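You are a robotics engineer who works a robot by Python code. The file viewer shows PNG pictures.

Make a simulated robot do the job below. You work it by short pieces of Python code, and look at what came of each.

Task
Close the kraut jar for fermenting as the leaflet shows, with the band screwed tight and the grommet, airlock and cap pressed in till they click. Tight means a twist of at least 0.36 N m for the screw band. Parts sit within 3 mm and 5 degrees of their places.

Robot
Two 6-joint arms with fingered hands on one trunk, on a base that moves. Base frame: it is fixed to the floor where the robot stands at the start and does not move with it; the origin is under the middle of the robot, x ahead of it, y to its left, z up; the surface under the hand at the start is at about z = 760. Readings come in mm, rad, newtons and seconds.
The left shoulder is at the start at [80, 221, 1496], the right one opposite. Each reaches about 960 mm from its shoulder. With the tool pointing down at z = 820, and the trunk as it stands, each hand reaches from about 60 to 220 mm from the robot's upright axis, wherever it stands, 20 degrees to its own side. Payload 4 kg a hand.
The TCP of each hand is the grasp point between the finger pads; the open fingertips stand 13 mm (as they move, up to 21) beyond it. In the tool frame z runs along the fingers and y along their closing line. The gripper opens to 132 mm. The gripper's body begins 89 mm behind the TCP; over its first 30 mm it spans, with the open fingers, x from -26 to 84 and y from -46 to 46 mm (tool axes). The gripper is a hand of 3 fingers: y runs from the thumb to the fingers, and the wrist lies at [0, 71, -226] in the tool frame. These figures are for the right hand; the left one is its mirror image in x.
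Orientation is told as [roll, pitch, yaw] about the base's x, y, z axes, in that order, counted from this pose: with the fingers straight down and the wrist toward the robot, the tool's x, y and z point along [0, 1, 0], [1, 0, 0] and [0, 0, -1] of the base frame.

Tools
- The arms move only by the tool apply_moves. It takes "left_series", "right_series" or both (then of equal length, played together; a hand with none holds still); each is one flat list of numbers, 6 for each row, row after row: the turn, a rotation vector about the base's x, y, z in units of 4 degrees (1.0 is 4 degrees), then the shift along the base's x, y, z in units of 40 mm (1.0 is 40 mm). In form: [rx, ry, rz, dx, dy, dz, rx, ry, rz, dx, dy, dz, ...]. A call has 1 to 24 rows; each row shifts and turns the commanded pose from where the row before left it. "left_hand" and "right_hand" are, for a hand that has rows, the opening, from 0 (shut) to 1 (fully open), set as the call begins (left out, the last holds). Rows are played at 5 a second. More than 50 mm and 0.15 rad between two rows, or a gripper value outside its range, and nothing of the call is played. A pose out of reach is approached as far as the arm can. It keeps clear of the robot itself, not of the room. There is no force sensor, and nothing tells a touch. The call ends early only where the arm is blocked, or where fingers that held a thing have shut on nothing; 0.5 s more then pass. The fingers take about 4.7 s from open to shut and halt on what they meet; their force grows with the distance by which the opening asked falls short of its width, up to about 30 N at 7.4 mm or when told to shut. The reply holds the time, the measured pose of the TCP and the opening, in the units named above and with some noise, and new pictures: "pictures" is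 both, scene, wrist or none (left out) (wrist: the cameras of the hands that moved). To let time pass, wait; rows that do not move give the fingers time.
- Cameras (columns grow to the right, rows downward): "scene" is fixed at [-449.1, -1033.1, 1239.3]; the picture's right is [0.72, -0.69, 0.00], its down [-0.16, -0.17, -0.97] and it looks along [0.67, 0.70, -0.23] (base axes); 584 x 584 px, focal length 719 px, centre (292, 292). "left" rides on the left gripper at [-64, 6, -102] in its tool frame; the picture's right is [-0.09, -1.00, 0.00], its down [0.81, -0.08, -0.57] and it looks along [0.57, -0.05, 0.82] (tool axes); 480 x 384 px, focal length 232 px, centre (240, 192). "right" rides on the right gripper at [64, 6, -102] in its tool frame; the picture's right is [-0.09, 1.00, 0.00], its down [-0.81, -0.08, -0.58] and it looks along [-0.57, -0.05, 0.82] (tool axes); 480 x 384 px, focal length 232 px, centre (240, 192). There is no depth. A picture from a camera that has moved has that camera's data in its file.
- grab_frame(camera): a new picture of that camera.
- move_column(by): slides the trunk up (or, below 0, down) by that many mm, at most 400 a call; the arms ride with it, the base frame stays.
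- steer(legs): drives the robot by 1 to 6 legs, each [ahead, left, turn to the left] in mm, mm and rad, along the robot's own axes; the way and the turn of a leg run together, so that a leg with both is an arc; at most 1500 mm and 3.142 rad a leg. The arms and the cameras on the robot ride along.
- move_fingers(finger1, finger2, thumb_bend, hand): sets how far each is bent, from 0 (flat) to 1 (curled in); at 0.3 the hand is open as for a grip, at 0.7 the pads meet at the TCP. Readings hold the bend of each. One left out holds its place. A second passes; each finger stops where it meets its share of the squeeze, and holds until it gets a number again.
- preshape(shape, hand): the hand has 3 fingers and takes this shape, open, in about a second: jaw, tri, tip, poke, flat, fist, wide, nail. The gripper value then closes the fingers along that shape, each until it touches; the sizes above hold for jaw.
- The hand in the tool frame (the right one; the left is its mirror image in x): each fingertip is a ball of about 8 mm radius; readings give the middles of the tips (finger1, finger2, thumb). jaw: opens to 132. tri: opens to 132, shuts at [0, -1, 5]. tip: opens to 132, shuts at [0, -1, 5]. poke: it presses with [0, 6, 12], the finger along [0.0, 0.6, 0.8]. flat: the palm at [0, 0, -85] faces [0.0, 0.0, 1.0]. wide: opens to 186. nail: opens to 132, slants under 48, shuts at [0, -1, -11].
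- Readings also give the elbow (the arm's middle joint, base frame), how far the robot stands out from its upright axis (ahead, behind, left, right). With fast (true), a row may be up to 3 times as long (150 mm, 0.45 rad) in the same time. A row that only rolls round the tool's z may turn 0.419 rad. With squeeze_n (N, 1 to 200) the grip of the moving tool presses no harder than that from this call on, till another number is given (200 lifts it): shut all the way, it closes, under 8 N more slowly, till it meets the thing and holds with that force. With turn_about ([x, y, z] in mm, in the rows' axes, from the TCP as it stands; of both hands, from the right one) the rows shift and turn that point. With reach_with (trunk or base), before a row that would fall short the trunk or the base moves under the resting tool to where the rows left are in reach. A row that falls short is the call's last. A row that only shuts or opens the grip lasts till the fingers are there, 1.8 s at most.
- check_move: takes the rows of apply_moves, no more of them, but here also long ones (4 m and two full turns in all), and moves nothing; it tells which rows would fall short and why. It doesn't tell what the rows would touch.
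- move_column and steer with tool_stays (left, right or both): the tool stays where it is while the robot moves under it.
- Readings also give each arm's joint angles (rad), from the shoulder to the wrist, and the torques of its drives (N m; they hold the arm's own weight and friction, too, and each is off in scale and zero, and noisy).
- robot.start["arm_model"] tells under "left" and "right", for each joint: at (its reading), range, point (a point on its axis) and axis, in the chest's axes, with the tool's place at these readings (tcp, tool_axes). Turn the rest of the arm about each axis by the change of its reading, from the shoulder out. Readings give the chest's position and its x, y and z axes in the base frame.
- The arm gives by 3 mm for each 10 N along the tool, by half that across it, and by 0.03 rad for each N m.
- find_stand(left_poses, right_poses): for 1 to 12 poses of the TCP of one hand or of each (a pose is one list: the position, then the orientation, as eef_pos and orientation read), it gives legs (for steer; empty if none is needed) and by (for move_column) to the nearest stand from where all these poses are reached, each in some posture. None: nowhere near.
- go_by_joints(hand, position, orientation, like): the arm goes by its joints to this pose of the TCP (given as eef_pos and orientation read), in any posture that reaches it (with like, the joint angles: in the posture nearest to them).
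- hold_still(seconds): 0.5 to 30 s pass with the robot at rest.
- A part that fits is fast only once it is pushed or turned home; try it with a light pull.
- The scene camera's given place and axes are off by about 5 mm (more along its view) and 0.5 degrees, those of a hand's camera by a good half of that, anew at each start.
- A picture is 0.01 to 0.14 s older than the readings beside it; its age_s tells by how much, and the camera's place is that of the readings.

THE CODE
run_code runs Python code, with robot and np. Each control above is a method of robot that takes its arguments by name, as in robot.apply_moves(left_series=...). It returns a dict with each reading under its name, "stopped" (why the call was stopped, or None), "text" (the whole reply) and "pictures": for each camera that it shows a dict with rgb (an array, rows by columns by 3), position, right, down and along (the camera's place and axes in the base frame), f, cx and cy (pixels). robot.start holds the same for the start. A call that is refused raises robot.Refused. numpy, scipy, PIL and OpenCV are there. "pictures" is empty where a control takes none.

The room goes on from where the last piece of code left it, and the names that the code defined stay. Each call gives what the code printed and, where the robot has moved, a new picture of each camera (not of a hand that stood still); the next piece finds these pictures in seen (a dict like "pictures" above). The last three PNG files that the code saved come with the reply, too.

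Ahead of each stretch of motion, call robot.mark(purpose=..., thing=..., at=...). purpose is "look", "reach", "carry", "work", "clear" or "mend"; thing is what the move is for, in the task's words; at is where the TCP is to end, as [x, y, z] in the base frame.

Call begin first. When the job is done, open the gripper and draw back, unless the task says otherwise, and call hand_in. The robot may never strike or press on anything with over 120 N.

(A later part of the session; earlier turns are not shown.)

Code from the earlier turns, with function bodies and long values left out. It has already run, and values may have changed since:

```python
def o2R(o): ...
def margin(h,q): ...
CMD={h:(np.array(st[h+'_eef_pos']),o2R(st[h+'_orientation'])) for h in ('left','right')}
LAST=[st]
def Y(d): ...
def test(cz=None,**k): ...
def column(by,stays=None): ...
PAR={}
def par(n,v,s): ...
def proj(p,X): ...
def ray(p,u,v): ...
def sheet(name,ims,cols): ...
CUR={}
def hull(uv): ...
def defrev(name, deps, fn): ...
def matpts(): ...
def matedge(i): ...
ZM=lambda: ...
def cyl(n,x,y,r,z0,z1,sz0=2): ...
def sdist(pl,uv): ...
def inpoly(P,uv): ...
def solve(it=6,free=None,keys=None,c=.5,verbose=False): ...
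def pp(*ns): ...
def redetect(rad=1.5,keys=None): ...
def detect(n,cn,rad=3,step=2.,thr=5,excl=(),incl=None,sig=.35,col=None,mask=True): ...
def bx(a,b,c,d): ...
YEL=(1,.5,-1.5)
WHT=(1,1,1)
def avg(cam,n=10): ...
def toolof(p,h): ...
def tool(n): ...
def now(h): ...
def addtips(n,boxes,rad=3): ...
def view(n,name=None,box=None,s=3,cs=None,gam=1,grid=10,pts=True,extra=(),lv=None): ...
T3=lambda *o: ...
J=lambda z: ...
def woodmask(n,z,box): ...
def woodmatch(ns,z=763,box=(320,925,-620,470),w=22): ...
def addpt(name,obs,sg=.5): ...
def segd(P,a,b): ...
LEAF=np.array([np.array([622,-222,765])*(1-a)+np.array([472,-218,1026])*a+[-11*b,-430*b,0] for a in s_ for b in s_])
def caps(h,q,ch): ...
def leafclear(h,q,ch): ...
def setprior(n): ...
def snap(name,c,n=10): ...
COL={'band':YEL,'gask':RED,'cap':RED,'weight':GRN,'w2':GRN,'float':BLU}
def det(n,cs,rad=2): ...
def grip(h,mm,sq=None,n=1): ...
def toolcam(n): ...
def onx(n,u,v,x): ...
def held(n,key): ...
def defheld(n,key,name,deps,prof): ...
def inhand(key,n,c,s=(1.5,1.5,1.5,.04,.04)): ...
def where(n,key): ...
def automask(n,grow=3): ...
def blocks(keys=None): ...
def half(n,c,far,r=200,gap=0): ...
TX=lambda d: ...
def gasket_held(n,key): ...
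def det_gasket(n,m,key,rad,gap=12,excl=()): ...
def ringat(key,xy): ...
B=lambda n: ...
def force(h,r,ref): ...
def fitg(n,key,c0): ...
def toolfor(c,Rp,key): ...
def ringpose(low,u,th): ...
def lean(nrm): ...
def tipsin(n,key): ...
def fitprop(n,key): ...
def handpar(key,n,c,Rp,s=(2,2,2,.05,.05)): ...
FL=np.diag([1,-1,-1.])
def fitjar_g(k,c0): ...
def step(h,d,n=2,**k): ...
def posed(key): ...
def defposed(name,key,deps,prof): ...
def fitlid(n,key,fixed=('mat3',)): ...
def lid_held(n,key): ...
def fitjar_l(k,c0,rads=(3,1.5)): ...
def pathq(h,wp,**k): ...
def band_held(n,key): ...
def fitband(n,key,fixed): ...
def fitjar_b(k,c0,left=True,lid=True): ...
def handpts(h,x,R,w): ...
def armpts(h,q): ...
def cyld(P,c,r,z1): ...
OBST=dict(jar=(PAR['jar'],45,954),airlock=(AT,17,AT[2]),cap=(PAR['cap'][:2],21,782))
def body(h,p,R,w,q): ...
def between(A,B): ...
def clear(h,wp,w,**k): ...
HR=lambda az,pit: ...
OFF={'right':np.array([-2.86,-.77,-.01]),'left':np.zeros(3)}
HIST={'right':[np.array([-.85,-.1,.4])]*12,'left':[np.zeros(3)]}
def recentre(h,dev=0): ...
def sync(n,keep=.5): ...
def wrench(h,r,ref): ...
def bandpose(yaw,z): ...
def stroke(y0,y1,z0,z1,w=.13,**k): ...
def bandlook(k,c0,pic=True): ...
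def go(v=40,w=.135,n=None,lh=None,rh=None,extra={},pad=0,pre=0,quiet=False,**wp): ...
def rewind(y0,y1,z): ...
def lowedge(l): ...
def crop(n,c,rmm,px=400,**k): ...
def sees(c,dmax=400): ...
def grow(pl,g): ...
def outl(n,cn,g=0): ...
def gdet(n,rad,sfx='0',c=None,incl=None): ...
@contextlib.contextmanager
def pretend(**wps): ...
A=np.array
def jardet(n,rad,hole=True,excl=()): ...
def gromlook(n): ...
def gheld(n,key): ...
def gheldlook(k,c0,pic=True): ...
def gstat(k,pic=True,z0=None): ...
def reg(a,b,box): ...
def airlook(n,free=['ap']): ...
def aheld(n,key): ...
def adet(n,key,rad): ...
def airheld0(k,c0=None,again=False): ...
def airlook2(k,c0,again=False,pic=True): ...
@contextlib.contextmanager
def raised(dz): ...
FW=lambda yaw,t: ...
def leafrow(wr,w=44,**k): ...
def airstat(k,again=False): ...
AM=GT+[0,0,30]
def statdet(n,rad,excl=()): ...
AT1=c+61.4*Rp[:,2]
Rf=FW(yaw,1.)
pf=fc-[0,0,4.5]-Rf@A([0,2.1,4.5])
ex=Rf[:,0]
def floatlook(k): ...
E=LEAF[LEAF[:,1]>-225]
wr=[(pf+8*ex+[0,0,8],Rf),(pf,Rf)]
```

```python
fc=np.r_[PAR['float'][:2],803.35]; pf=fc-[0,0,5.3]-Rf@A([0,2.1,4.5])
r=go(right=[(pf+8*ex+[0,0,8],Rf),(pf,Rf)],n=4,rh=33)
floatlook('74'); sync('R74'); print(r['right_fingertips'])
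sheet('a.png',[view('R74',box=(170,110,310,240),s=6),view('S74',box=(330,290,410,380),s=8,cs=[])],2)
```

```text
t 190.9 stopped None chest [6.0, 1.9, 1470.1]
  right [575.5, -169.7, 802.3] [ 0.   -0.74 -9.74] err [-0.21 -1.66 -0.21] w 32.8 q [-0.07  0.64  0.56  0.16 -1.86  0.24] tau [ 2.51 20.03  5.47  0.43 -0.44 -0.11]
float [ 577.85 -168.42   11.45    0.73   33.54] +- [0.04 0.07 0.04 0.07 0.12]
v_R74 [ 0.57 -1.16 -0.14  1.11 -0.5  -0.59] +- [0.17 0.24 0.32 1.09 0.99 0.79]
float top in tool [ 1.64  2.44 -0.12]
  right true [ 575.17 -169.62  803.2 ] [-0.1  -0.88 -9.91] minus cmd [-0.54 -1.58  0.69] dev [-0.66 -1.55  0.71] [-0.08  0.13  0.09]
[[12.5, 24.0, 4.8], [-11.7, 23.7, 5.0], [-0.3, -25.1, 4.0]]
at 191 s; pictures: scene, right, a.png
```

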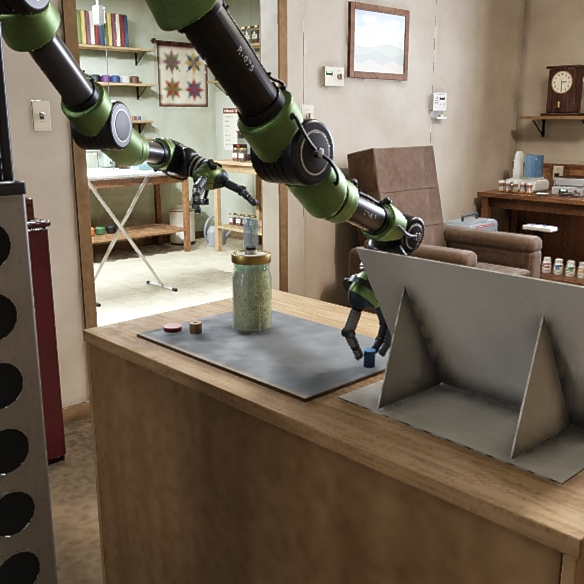

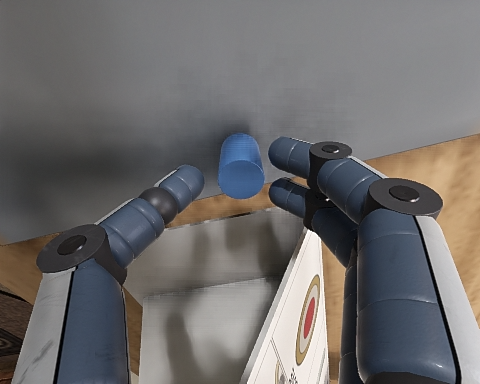

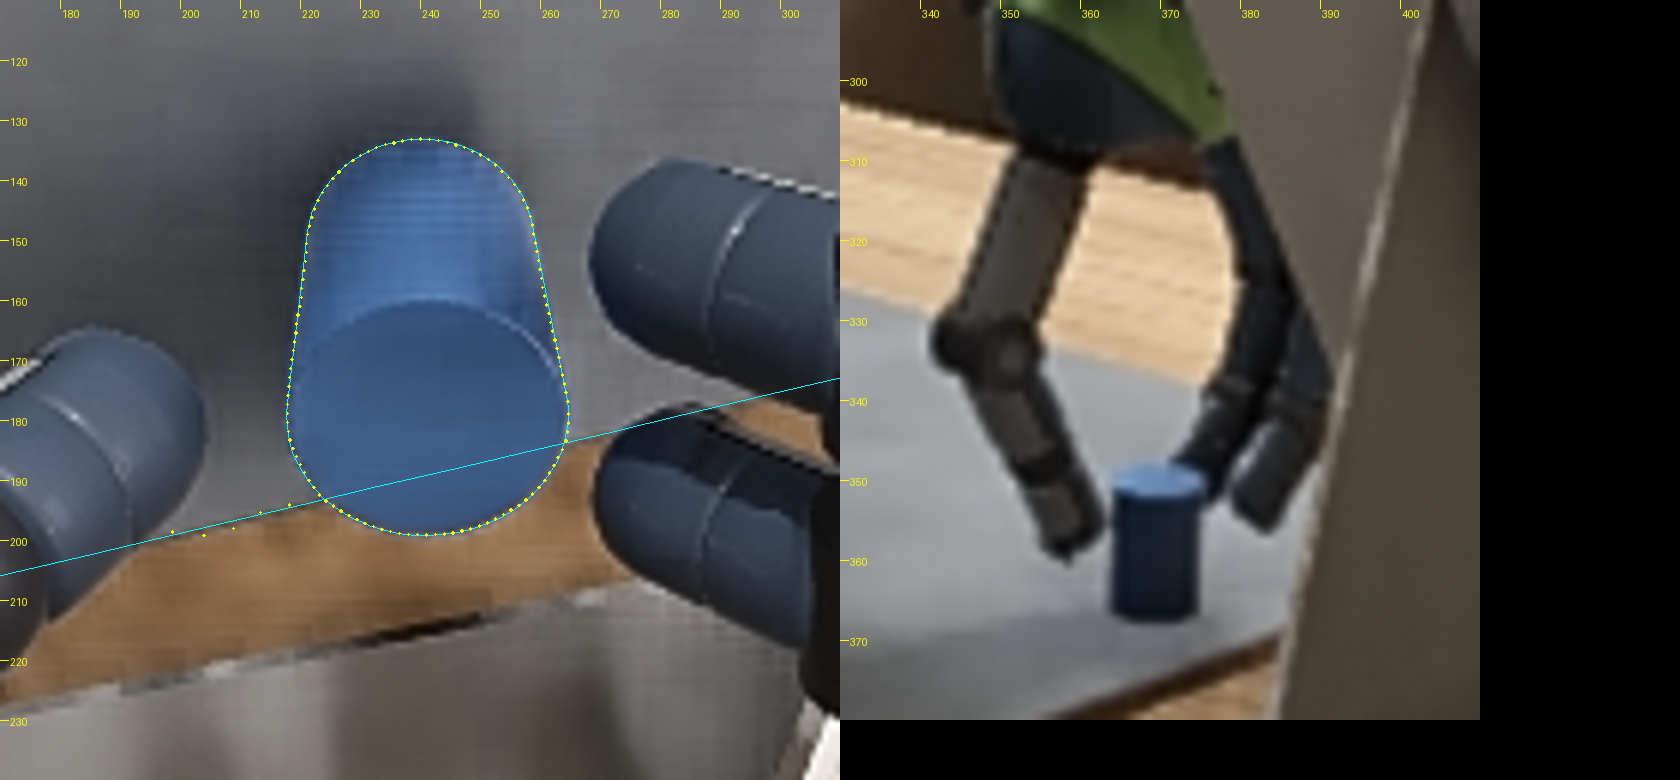

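```python
r=go(right=[(pf+.4*ex,Rf)],n=1,rh=27)
r=grip('right',0,3.5)
FP_={'fb':lambda:[(PAR['float'][2],PAR['float'][3]),(PAR['float'][2],PAR['float'][4])],'ft':lambda:[(PAR['float'][2],PAR['float'][4])]}
def fheld(n,key):
    for k,f in FP_.items(): defheld(n,key,k,['float'],f)
def fdet(n,key,rad):
    c,Rp=held(n,key); detect(n,'fb'+n,rad,col=COL['float'],step=1.5,thr=3); detect(n,'ft'+n,min(rad,2),thr=2,step=1.5,incl=[half(n,c+33.5*Rp[:,2],0,gap=6)])
n='R75'; snap(n,'right'); snap('S75','scene'); automask(n,2); inhand('hf75',n,np.r_[PAR['float'][:2],ZM()]); fheld(n,'hf75')
for rad in(5,3,2,1.5):
    for m in('mat0','mat1','mat3'): detect(n,m,rad,step=5,thr=3,excl=[outl(n,'fb'+n,3)])
    fdet(n,'hf75',rad); solve(3,free=['v_'+n,'hf75'])
where(n,'hf75'); tipsin(n,'hf75')
sheet('a.png',[view(n,box=(170,110,310,240),s=6),view('S75',box=(330,290,410,380),s=8,cs=['fb'+n])],2)
```

```text
t 191.6 stopped None chest [6.0, 1.9, 1470.1]
  right [575.8, -169.6, 802.8] [ 0.   -0.74 -9.74] err [ 0.02 -1.96  0.29] w 24.8 q [-0.07  0.64  0.55  0.16 -1.85  0.24] tau [ 1.75 20.69  4.84  0.48 -0.29 -0.08]
t 192.8 stopped None chest [6.0, 1.9, 1470.1]
  right [575.8, -169.6, 802.7] [ 0.   -0.74 -9.74] err [ 0.02 -1.96  0.19] w 14.6 q [-0.07  0.64  0.55  0.16 -1.85  0.24] tau [ 2.19 20.28  5.32  0.46 -0.39 -0.06]
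  tips [[12.6, 14.4, 6.1], [-11.6, 15.4, 5.5], [-0.9, -17.3, 4.1]] [0.66, 0.65, 0.65]
hf75 [ 0.15  1.66 32.79  0.01  0.  ]
  part [ 577.06 -169.57  769.34] tilt [0.45 0.05] in hand [-0.88  0.99 33.43] [ 1.29 -0.05] sd [0.25 0.16 0.44 0.01 0.  ]
  tips (r,z) on part [18.55 28.84 17.46 28.89 18.95 29.06]
at 193 s; pictures: scene, right, a.png
```

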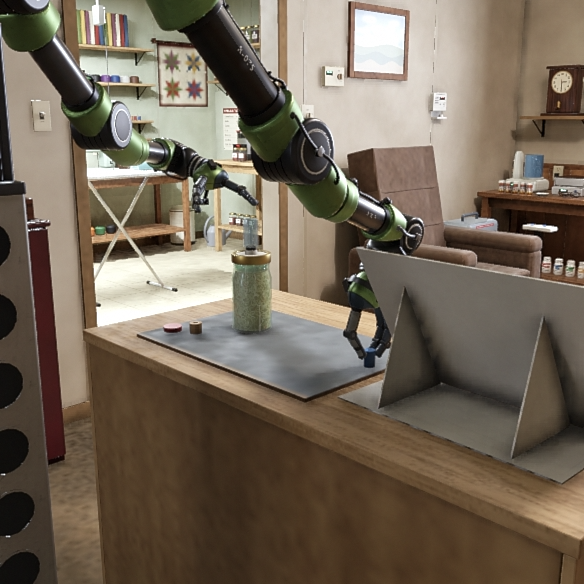

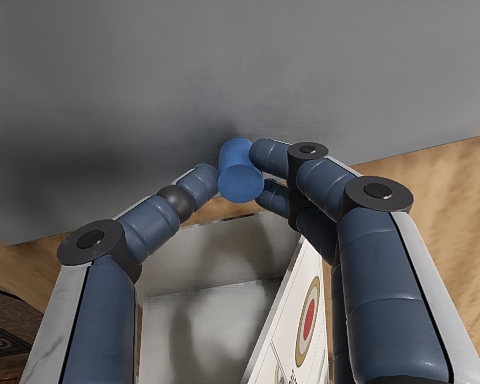

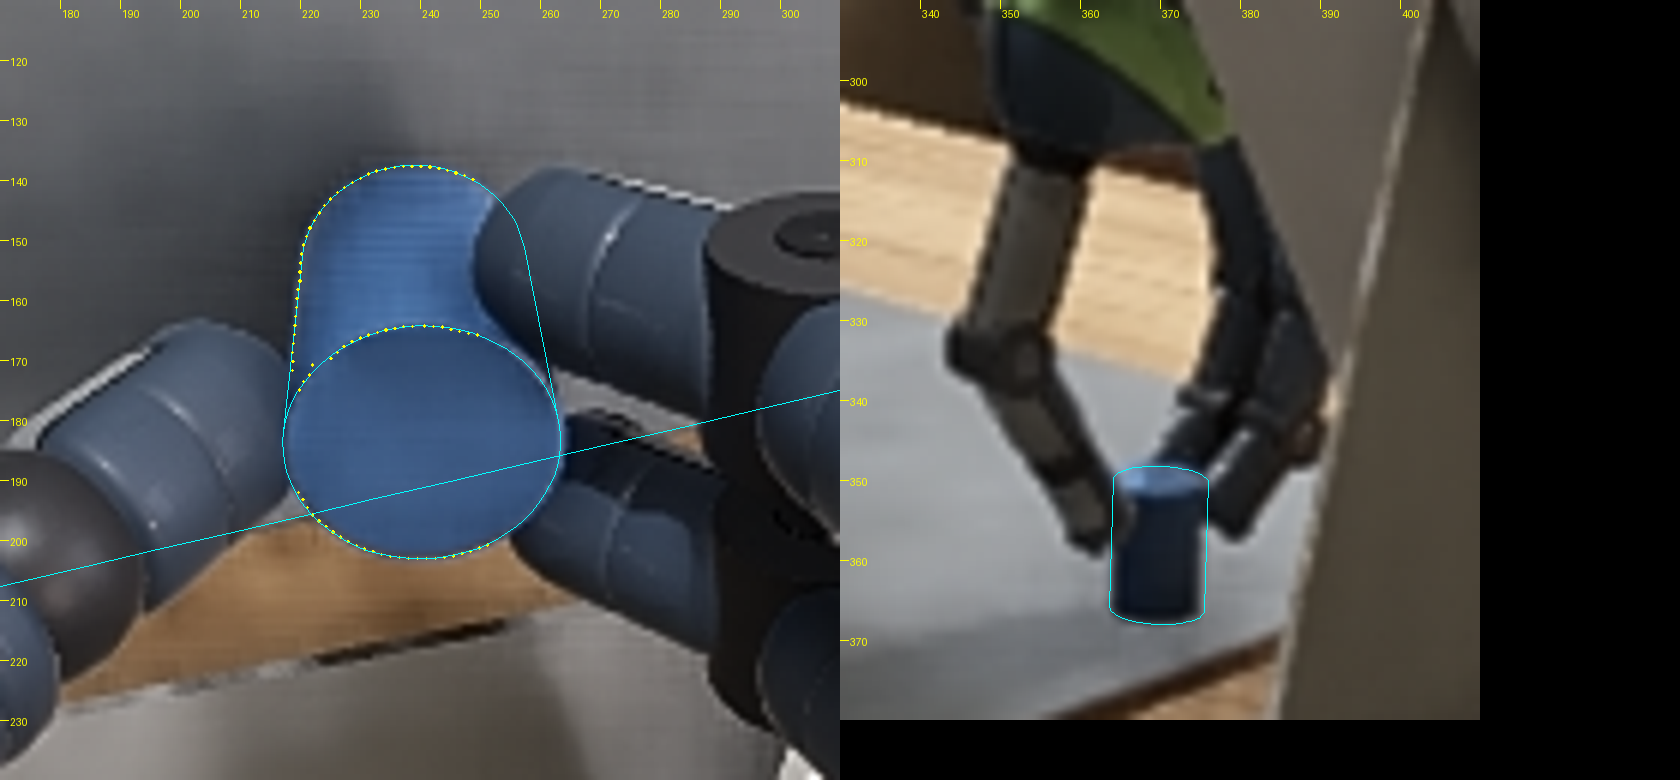

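```python
pj,Rjf=toolfor(AT1+[0,0,7],Y(-60)@FL,'hf75'); p0=CMD['right'][0]
wr=[(p0+4*ex+[0,0,14],Rf),(p0+35*ex+[2,0,28],Y(-13)),(pf+85*ex+[8,0,52],Y(-26)),(A([605,0,925.]),Y(-50)),(A([594,95,1050.]),Y(-60)),(pj+[2,-40,20],Rjf),(pj+[0,-4,15],Rjf),(pj,Rjf)]
test(right=wr,v=34); clear('right',wr,16,v=34)
Q=pathq('right',wr,v=34); assert min(margin('right',q) for q in Q)>.06
robot.mark(purpose='carry',thing='blue float',at=(pj-[0,0,25]).tolist())
r=go(right=wr,v=34); refF=r
def floatlook2(k,c0,again=False):
    n,l,key='R'+k,'L'+k,'hf'+k; airstat(k,again); par(key,c0,[1.5,1.5,1,.04,.04]); fheld(n,key)
    for rad in(4,3,2,1.5):
        statdet(n,min(3,rad),[outl(n,'fb'+n,3)]); statdet(l,min(3,rad),[outl(l,'fb'+n,2)]); fdet(n,key,rad); solve(3,free=['v_'+n,'v_'+l,key])
    c,Rp=where(n,key); print('  float bottom from rim',c-AT1); tipsin(n,key); pp('v_'+n,'v_'+l)
    sheet('a.png',[crop(n,AT1,35,650,cs=['ab1','ai1','fb'+n,'ft'+n]),crop(l,AT1,45,650,cs=['ab1','fb'+n]),crop('S'+k,AT1,55,650,cs=['ab1','fb'+n])],3)
floatlook2('76',PAR['hf75']); sync('R76')
```

```text
right 15 rows; margins 0.08 0.07 0.10 0.11 0.12 0.14 0.16 0.14 0.12 0.12 0.13 0.14 0.18 0.25 0.28 end q [-0.59  0.84  0.98  0.69 -1.73  1.77] elbow [ 334.18  -51.67 1248.4 ]
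every row is in reach
right fingertips at the last pose, as now bent (base frame): [[604.0, 186.0, 1057.0], [583.0, 173.0, 1058.0], [577.0, 208.0, 1058.0]]
   jar [215, 190, 163, 143, 130, 120, 97, 87, 86, 88, 98, 114, 122, 117, 103]
   airlock [352, 339, 329, 313, 293, 278, 271, 273, 280, 288, 296, 302, 299, 289, 275]
   cap [403, 390, 380, 364, 344, 329, 320, 320, 325, 331, 334, 337, 329, 316, 302]
   boss [243, 218, 191, 169, 150, 135, 119, 96, 78, 68, 58, 49, 46, 41, 27]
   mat [33, 45, 60, 77, 99, 124, 150, 180, 212, 242, 267, 290, 298, 293, 279]
   other [332, 331, 329, 299, 270, 245, 224, 207, 197, 192, 186, 169, 140, 113, 103]
   leaf [28, 53, 71, 85, 97, 108, 121, 137, 155, 162, 169, 182, 200, 216, 216]
t 196.4 stopped None chest [4.4, 2.4, 1469.3]
  right [584.7, 193.1, 1062.5] [  0.    -1.15 -59.99] err [-0.86 -0.45 -0.09] w 13.7 q [-0.59  0.82  1.    0.69 -1.73  1.78] tau [ 1.99 23.6   6.39  0.72  0.16 -0.16]
  part [ 584.98  192.25 1028.81] tilt [-0.51 -0.31] in hand [-0.6   0.93 33.49] [1.18 0.47] sd [0.24 0.16 0.42 0.01 0.  ]
  float bottom from rim [-0.72  0.64  6.62]
  tips (r,z) on part [18.61 28.75 17.56 29.02 18.84 29.16]
v_R76 [-2.22  0.77 -0.18 -1.95 -3.69 -1.2 ] +- [0.18 0.13 0.23 0.56 0.65 0.73]
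v_L76 [-0.38  0.77  0.41  1.21  0.14 -1.06] +- [0.29 0.35 0.3  1.01 1.13 1.02]
  right true [ 584.62  193.92 1062.28] [  0.13  -1.17 -59.96] minus cmd [-0.94  0.37 -0.32] dev [-1.22 -0.39  0.04] [ 0.14 -0.01  0.05]
at 196 s; pictures: scene, right, a.png
```

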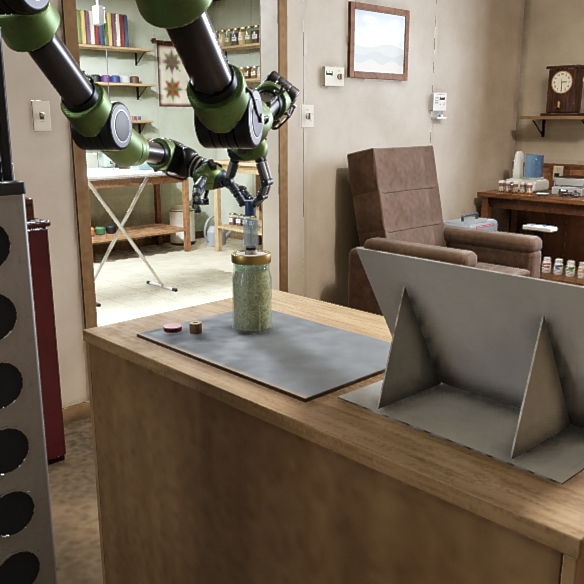

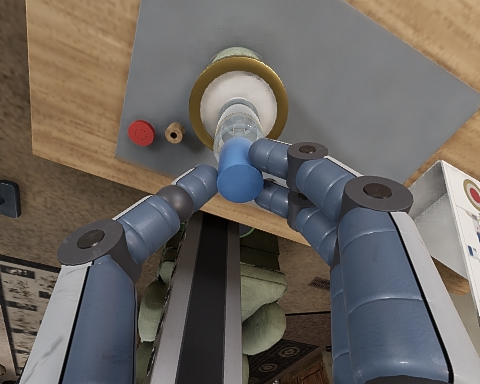

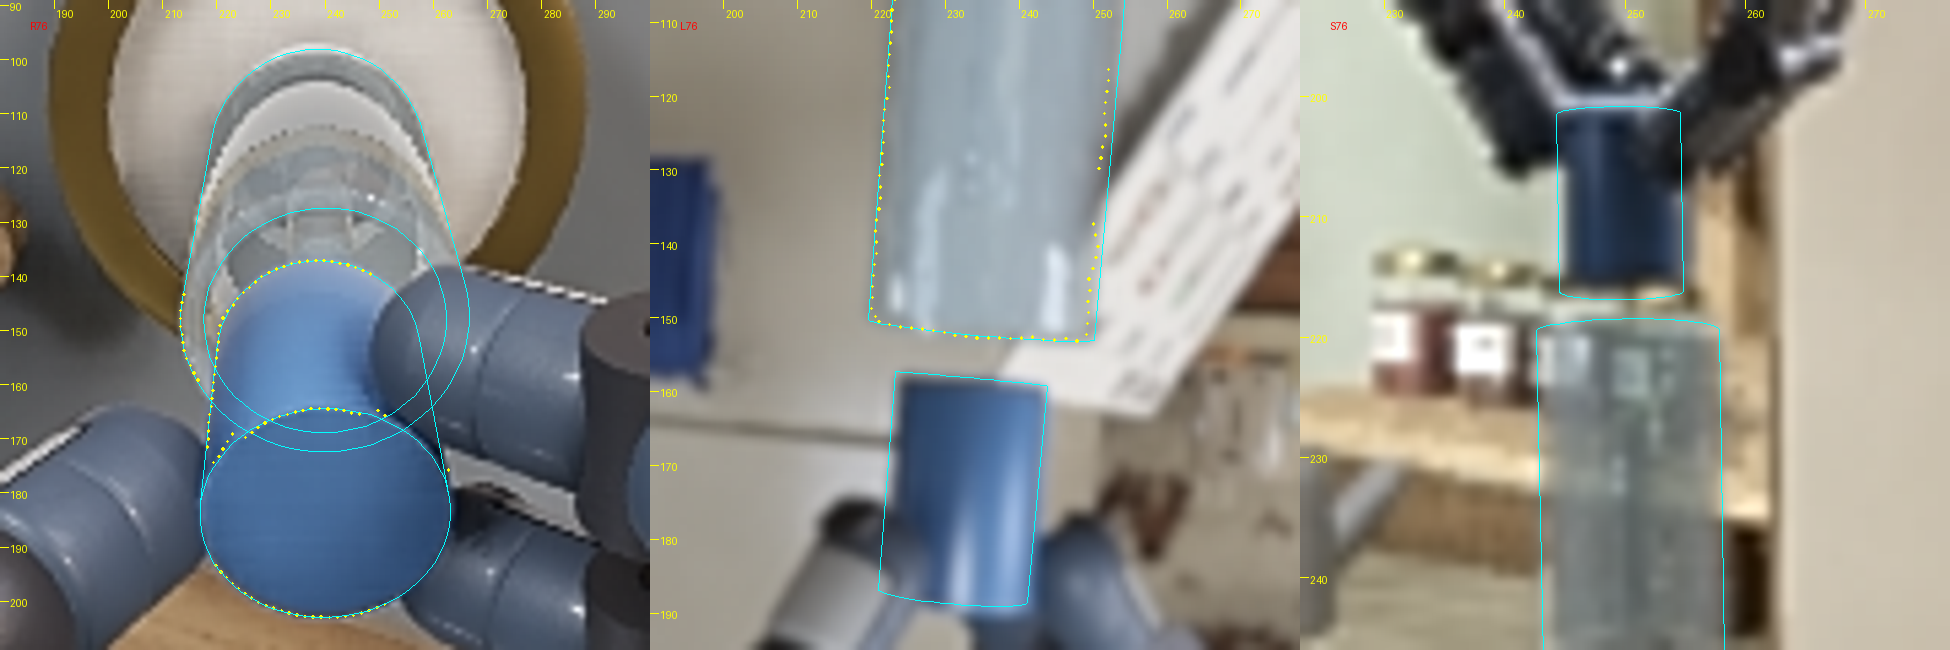

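```python
p1,Rjf=toolfor(AT1+[0,0,1],Y(-60)@FL,'hf76'); p2=p1-[0,0,19.8]
r=go(right=[(p1,Rjf),(p2,Rjf)],n=5); force('right',r,refF)
floatlook2('77',PAR['hf76']); sync('R77')
```

```text
t 197.7 stopped None chest [4.4, 2.7, 1469.2]
  right [585.2, 192.7, 1038.1] [ -0.52  -1.26 -59.93] err [-0.45 -0.76  1.25] w 13.7 q [-0.58  0.82  0.94  0.68 -1.68  1.74] tau [ 2.69 23.51  6.23  0.71  0.13 -0.13]
  force on hand about [0.11 0.14 0.18] dtau [ 0.7  -0.09 -0.16 -0.01 -0.03  0.03]
  part [ 585.19  190.49 1003.97] tilt [-0.79  1.11] in hand [-0.72  1.48 33.68] [-0.03  0.57] sd [0.82 0.31 0.72 0.01 0.01]
  float bottom from rim [ -0.51  -1.12 -18.22]
  tips (r,z) on part [18.77 28.64 17.51 28.93 18.77 29.74]
v_R77 [-1.09 -0.95  0.41 -1.91 -1.34 -1.16] +- [0.16 0.11 0.22 0.53 0.66 0.76]
v_L77 [-0.51  0.9   0.24  0.33 -0.31 -0.85] +- [0.3  0.39 0.31 1.   1.13 1.02]
  right true [ 584.91  192.93 1037.6 ] [ -0.45  -1.33 -59.93] minus cmd [-0.74 -0.52  0.76] dev [-1.3  -0.69  0.75] [-0.11 -0.09  0.07]
at 198 s; pictures: scene, right, a.png
```

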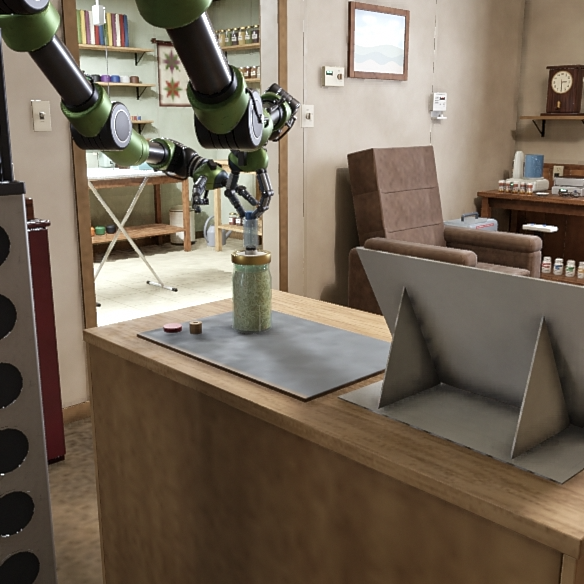

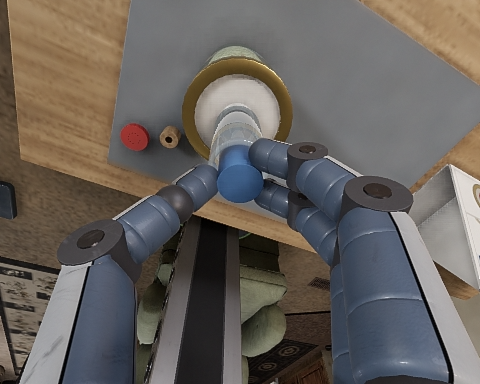

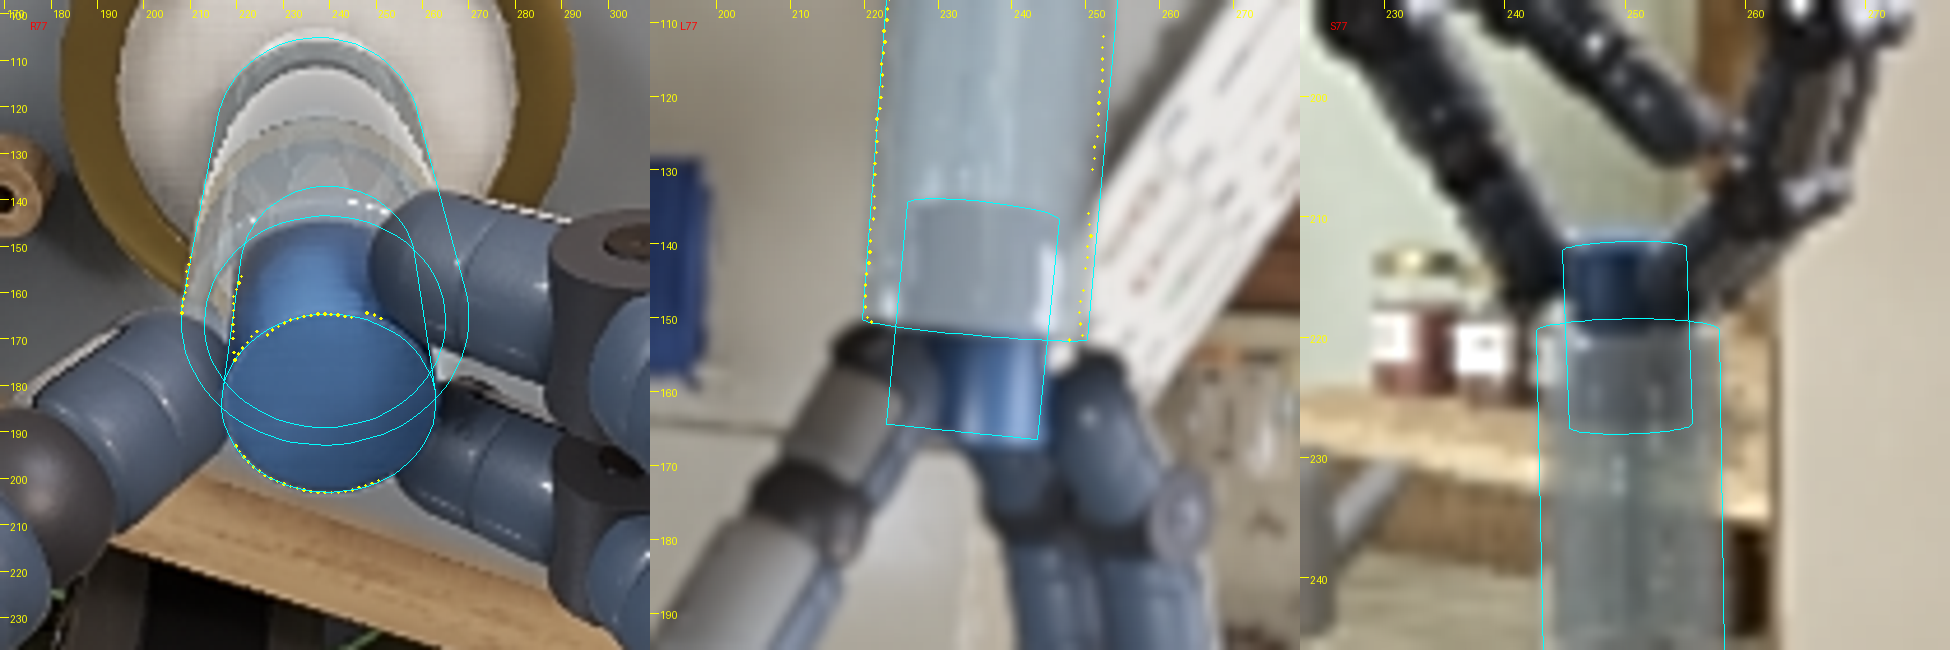

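```python
robot.mark(purpose='clear',thing='blue float',at=(CMD['right'][0]+[0,0,14]).tolist())
r=step('right',[-3,2,14],n=2,rh=26,pre=1,extra=dict(squeeze_n=10))
airstat('78')
for rad in(3,1.5):
    for n in('R78','L78'): statdet(n,rad)
    solve(3,free=['v_R78','v_L78'])
par('fq',np.r_[AT1-[0,0,47],0,0],[2,2,4,.05,.05])
for k,f in FP_.items(): defposed(k+'1','fq',['float'],f)
sheet('a.png',[crop('R78',AT1-[0,0,15],30,650,cs=[]),crop('L78',AM,45,650,cs=[],lv=(110,210)),crop('S78',AM,50,650,cs=[],lv=(40,200)),crop('R78',AT1-[0,0,15],30,650,cs=['ai1','ft1']),crop('L78',AM,45,650,cs=['fb1'],lv=(110,210)),crop('S78',AM,50,650,cs=['fb1'],lv=(40,200))],3)
```

```text
t 199.7 stopped None chest [4.3, 2.8, 1469.2]
  right [582.2, 195.2, 1052.6] [ -0.52  -1.26 -59.93] err [-0.36 -0.08  1.37] w 24.5 q [-0.59  0.81  0.98  0.68 -1.71  1.77] tau [ 1.82 24.2   6.5   0.73  0.04 -0.05]
at 200 s; pictures: scene, right, a.png
```

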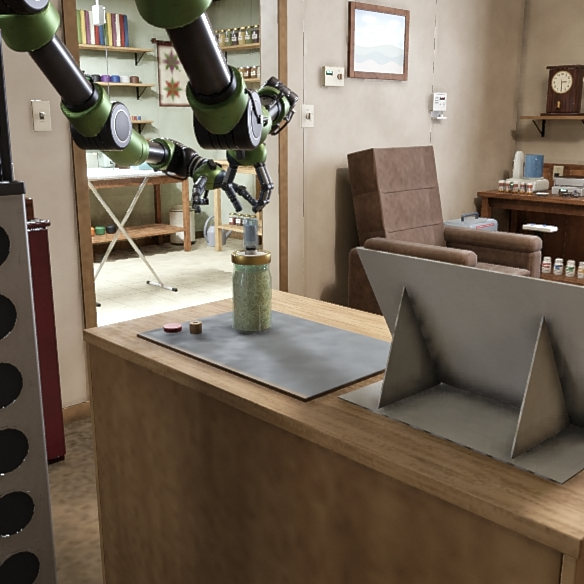

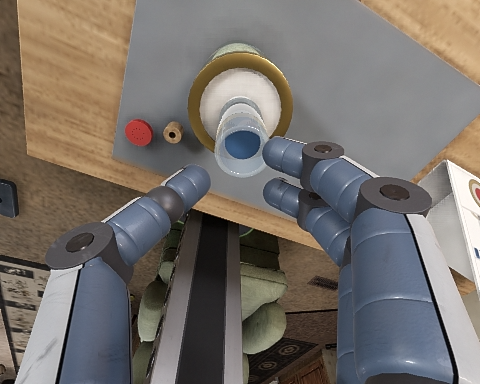

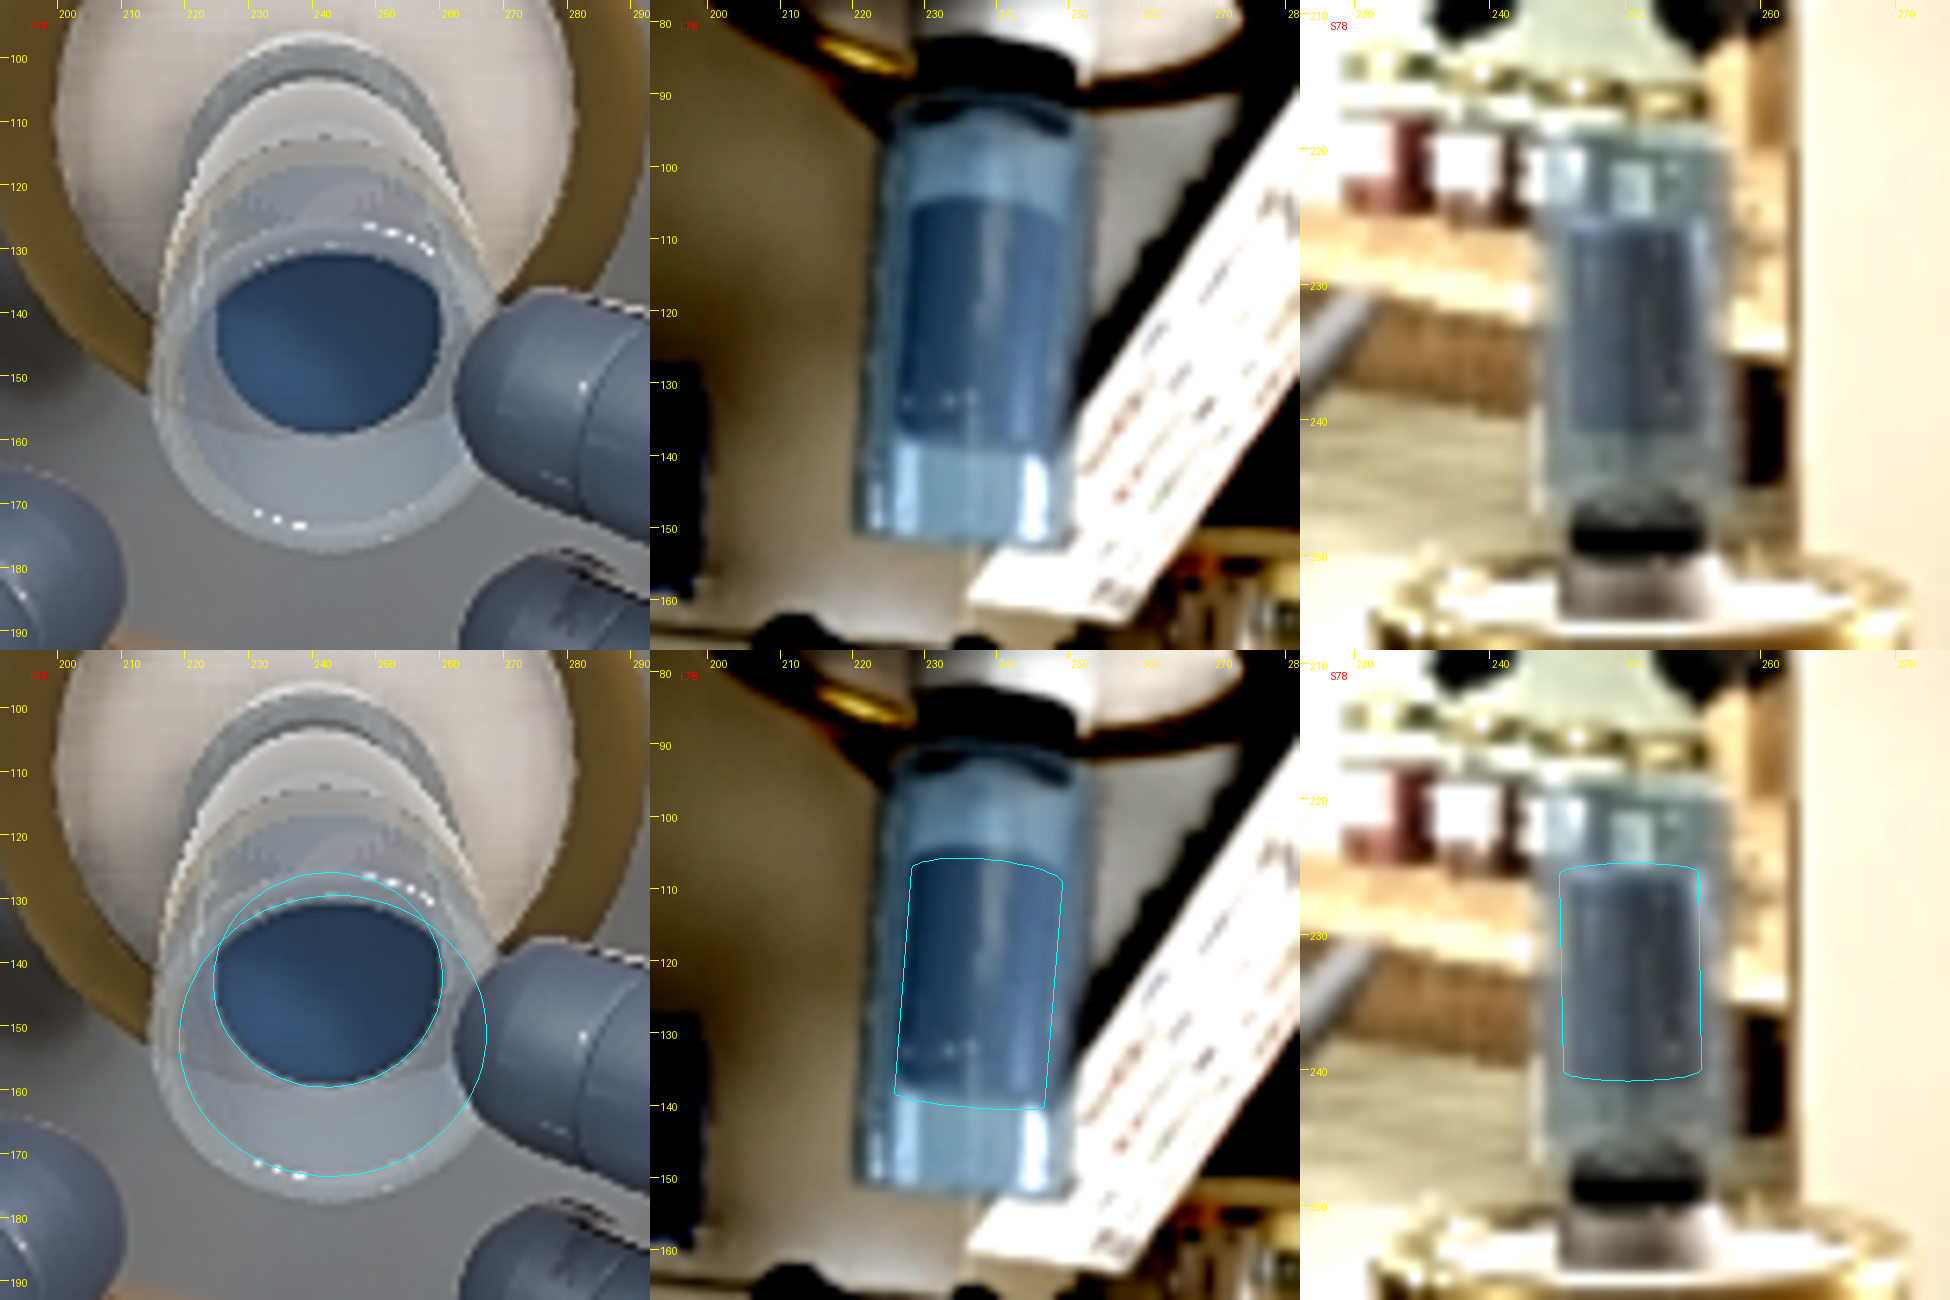

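```python
sync('R78')
par('cp',[20.8,10.7,20.8],[1,2,1]); par('cq',[444,303.6,ZM(),0,0],[2,2,.15,1e-3,1e-3])
CP={'cb':lambda:[(PAR['cp'][0],0),(PAR['cp'][2],PAR['cp'][1])],'ct':lambda:[(PAR['cp'][2],PAR['cp'][1])]}
for k,f in CP.items(): defposed(k+'0','cq',['cp'],f)
C0=A([444,303.6,775]); cv=['R51','R52','R62','R63','R65','R66']
for rad in(3,2,1.5):
    for n in cv:
        e=[outl(n,'ab0',5)] if n in('R51','R52','R62','R63') else []
        if n in('R51','R52'): e=[bx(0,0,200,64)]
        detect(n,'cb0',rad,col=COL['cap'],excl=e,step=1.5); detect(n,'ct0',rad,col=WHT,thr=1.5,incl=[half(n,C0+[0,0,5],0,gap=8)],excl=e,step=1.5)
    detect('S78','cb0',min(rad,2),col=COL['cap'],step=1)
    solve(4,free=['cp','cq'])
pp('cp','cq')
sheet('a.png',[crop(n,C0,30,450,cs=['cb0','ct0'],gam=.8) for n in cv+['S78']]+[crop('R63',C0,30,450,cs=[],gam=.8)],4)
OBST['cap']=(A([444,303.6]),21,780.5)
for dz in(-50,-68):
  with raised(dz):
    for yaw in(-105,-112,-118):
        Rc=Y(yaw); pc=np.r_[PAR['cq'][:2],783]-Rc@A([0,1.3,0]); wc=[(A([500,220,1000.]),Y(-75)),(A([440,270,860.]),Rc),(pc,Rc)]
        print(dz,yaw,'holder %.1f %.1f'%tuple(cyld(handpts('right',pc,Rc,w),*OBST['airlock']) for w in(52,36)),end=' '); test(cz=LAST[0]['chest position'][2],right=wc)
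```

```text
right true [ 581.65  194.48 1051.2 ] [ -0.44  -1.33 -59.89] minus cmd [-0.91 -0.8  -0.03] dev [-1.51 -1.11  0.33] [-0.08 -0.07  0.09]
cp [20.33 11.34 20.77] +- [0.07 0.14 0.03]
cq [444.59 303.85 770.09  -0.     0.  ] +- [0.04 0.06 0.12 0.   0.  ]
-50 -105 holder 3.1 3.4 right 10 rows; margins 0.30 0.33 0.39 0.49 0.60 0.49 0.36 0.39 0.43 0.48 end q [-0.92  0.63  0.67  0.4  -0.69  2.52] elbow [ 232.31  -17.8  1140.2 ]
-50 -112 holder 8.4 7.7 right 10 rows; margins 0.31 0.34 0.41 0.51 0.54 0.40 0.24 0.21 0.24 0.27 end q [-0.93  0.62  0.7   0.27 -0.65  2.73] elbow [ 227.04  -18.97 1136.53]
-50 -118 holder 12.4 11.6 right 11 rows; margins 0.31 0.34 0.40 0.49 0.55 0.41 0.26 0.09 0.06 0.07 0.08 end q [-0.95  0.61  0.71  0.15 -0.64  2.92] elbow [ 223.3   -18.86 1134.68]
-68 -105 holder 3.1 3.4 right 10 rows; margins 0.29 0.30 0.35 0.45 0.58 0.47 0.35 0.36 0.40 0.43 end q [-0.92  0.6   0.78  0.37 -0.76  2.57] elbow [ 226.89  -25.   1114.3 ]
-68 -112 holder 8.4 7.7 right 10 rows; margins 0.29 0.31 0.37 0.47 0.52 0.38 0.23 0.20 0.22 0.24 end q [-0.93  0.59  0.8   0.25 -0.73  2.76] elbow [ 222.02  -25.83 1111.27]
-68 -118 holder 12.4 11.6 right 11 rows; margins 0.29 0.31 0.36 0.45 0.53 0.40 0.25 0.09 0.05 0.06 0.07 end q [-0.95  0.58  0.82  0.14 -0.71  2.94] elbow [ 218.51  -25.57 1109.74]
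at 200 s; pictures: a.png
```

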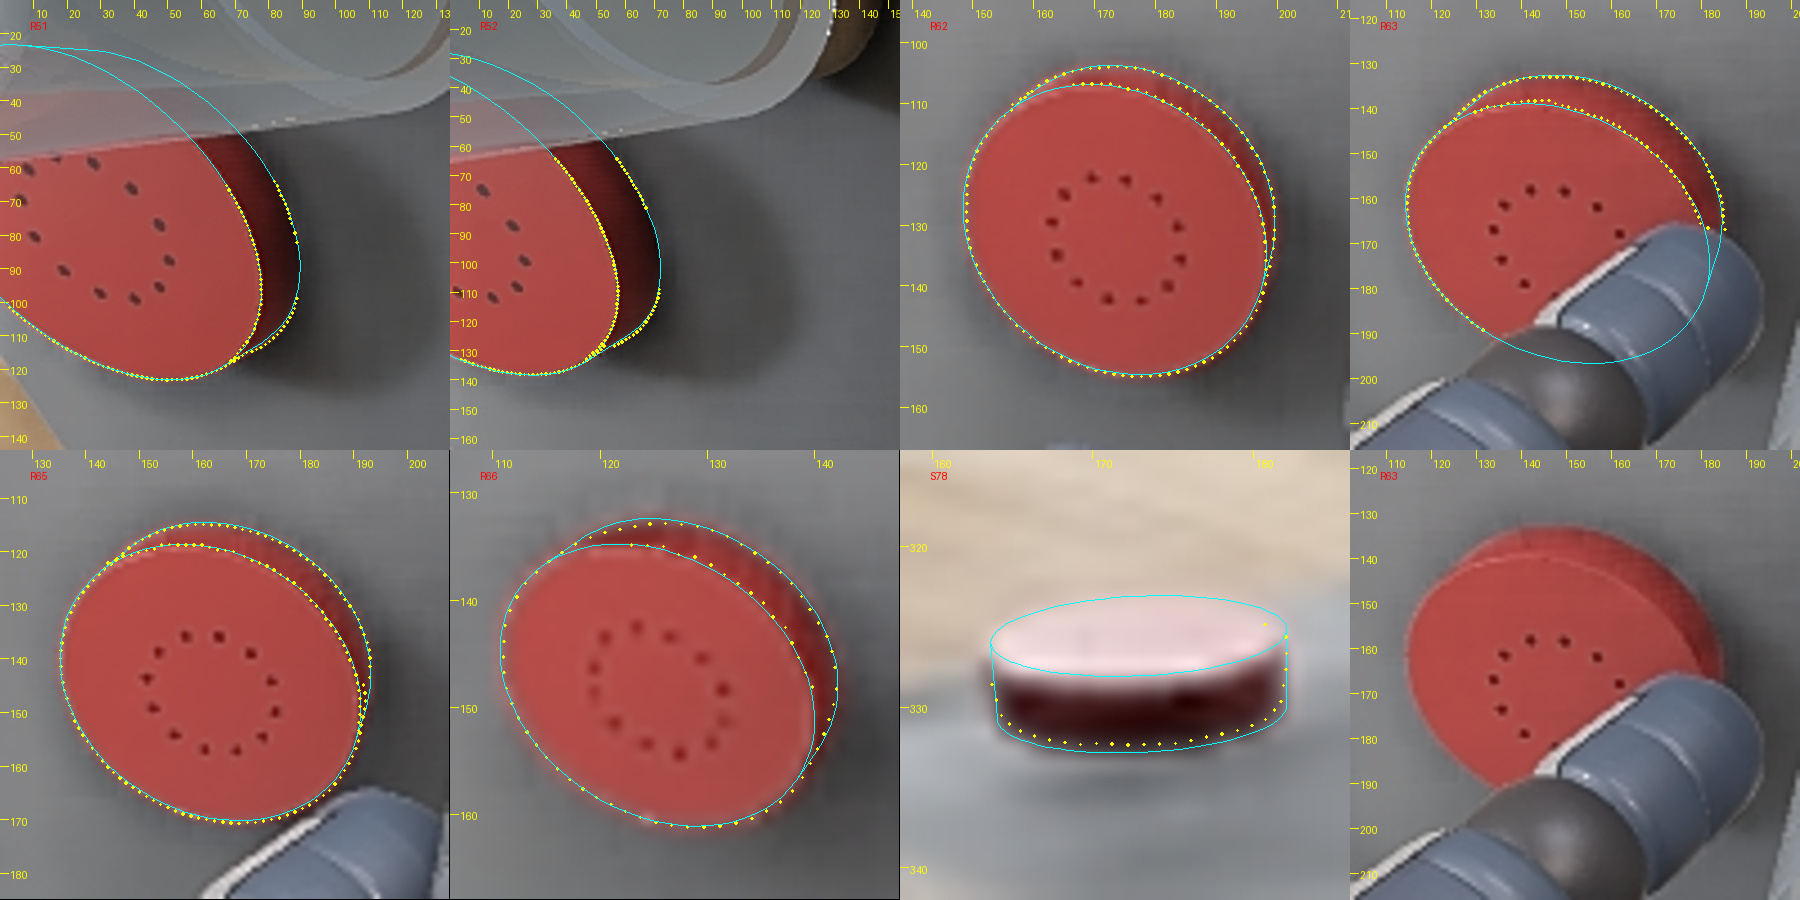

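```python
HIST['right']=[np.zeros(3)]; CMD['right']=(CMD['right'][0]+A([-.4,-.4,0]),CMD['right'][1]); OFF['right']=np.zeros(3)
Rc=FW(-114,1.); pc=np.r_[PAR['cq'][:2],779.2]-Rc@A([0,1.3,4.5]); p0=CMD['right'][0]
wr=[(p0+[-30,8,4],Y(-64)),(A([495,215,1030.]),Y(-78)),(A([452,255,935.]),Y(-100)),(pc+[-1,-8,95],FW(-112,1)),(pc+[0,0,75],Rc)]
test(right=wr); clear('right',wr,50)
with pretend(right=wr):
    with raised(-55):
        test(cz=LAST[0]['chest position'][2],right=[(pc,Rc)],n=2); clear('right',[(pc,Rc)],54,n=2)
        L=LAST[0]; B=body('left',A(L['left_eef_pos']),o2R(L['left_orientation']),125,L['left_joint angles']); print('left to jar',cyld(B,*OBST['jar']),cyld(B,*OBST['boss']))
```

```text
right 9 rows; margins 0.30 0.33 0.41 0.53 0.60 0.47 0.32 0.20 0.17 end q [-0.94  0.59  0.82  0.2  -0.76  2.83] elbow [ 221.62  -24.1  1180.24]
every row is in reach
right fingertips at the last pose, as now bent (base frame): [[448.0, 280.0, 853.0], [426.0, 291.0, 853.0], [455.0, 325.0, 854.0]]
   jar [95, 93, 78, 66, 62, 75, 61, 52, 46]
   airlock [256, 249, 229, 204, 166, 130, 96, 70, 56]
   cap [281, 271, 248, 219, 180, 141, 108, 80, 65]
   boss [19, 20, 40, 62, 53, 41, 53, 65, 68]
   mat [270, 269, 252, 227, 189, 151, 118, 90, 75]
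   other [86, 85, 89, 79, 65, 46, 35, 42, 53]
   leaf [208, 198, 196, 201, 208, 216, 227, 239, 245]
right 2 rows; margins 0.18 0.19 end q [-0.94  0.62  0.71  0.22 -0.68  2.81] elbow [ 226.64  -17.16 1132.61]
   jar [40, 40]
   airlock [10, 10]
   cap [8, 5]
   boss [68, 68]
   mat [10, 0]
   other [62, 71]
   leaf [223, 225]
left to jar 110.85700670222936 128.044056210979
at 200 s; pictures: scene
```

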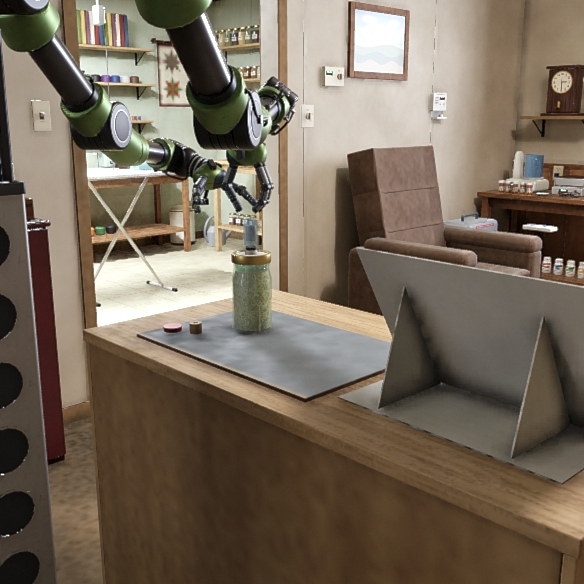

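```python
robot.mark(purpose='reach',thing='red cap',at=pc.tolist())
r=go(right=wr,rh=54,n=10)
assert not r['stopped'] and np.linalg.norm(A(r['right_eef_pos'])-wr[-1][0])<4
r=column(-55)
def caplook(k):
    n='R'+k; snap(n,'right'); snap('S'+k,'scene'); automask(n,2)
    for rad in(5,3,1.5):
        for m in('mat1','mat2'): detect(n,m,rad,step=5,thr=3,excl=[outl(n,'cb0',3),outl(n,'hold',3)])
        detect(n,'cb0',rad,col=COL['cap'],step=1.5); detect(n,'ct0',min(rad,2),col=WHT,thr=1.5,incl=[half(n,C0+[0,0,5],0,gap=12)],step=1.5); detect(n,'hold',rad,col=YEL,thr=3,incl=[half(n,A([470.8,252,780]),0,gap=0)])
        solve(3,free=['v_'+n,'cq','cp'])
    pp('cq','cp','v_'+n); x,R=tool(n); print('cap bottom in tool',R.T@(PAR['cq'][:3]-x))
    sheet('a.png',[view(n,box=(130,20,400,260),s=3.5),crop('S'+k,C0+[0,0,20],60,840,cs=[])],2)
caplook('79'); sync('R79'); refC=r
```

```text
t 202.9 stopped None chest [2.9, 2.7, 1469.0]
  right [445.6, 305.8, 859.6] [   0.06   -1.09 -114.02] err [0.45 0.69 0.92] w 52.7 q [-0.94  0.59  0.82  0.19 -0.75  2.84] tau [ 2.54 21.52  6.32  0.49  0.41 -0.15]
t 204.3 stopped None chest [4.0, 2.9, 1414.4]
  left [629.4, 331.4, 986.9] [ 62.05   0.11 162.83] err [ 1.91  2.64 -1.1 ] w 124.5 q [ 0.54  0.77  0.68  1.2  -1.6   2.68] tau [ 0.99 28.5   5.58  0.95 -0.33  0.31]
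  right [446.1, 305.6, 805.0] [   0.06   -1.09 -114.02] err [0.95 0.49 1.32] w 52.7 q [-0.94  0.59  0.82  0.19 -0.75  2.84] tau [ 2.21 21.44  6.42  0.48  0.44 -0.15]
cq [444.61 303.83 770.12  -0.     0.  ] +- [0.04 0.05 0.12 0.   0.  ]
cp [20.34 11.36 20.79] +- [0.07 0.14 0.02]
v_R79 [-0.18  0.26  0.13  0.43 -0.91  0.13] +- [0.15 0.16 0.16 1.09 1.06 0.86]
cap bottom in tool [-0.51  1.87 34.92]
  right true [446.07 305.92 805.  ] [   0.03   -1.05 -113.99] minus cmd [0.92 0.81 1.32] dev [0.46 0.41 0.66] [-0.06 -0.01  0.01]
at 204 s; pictures: scene, right, left, a.png
```

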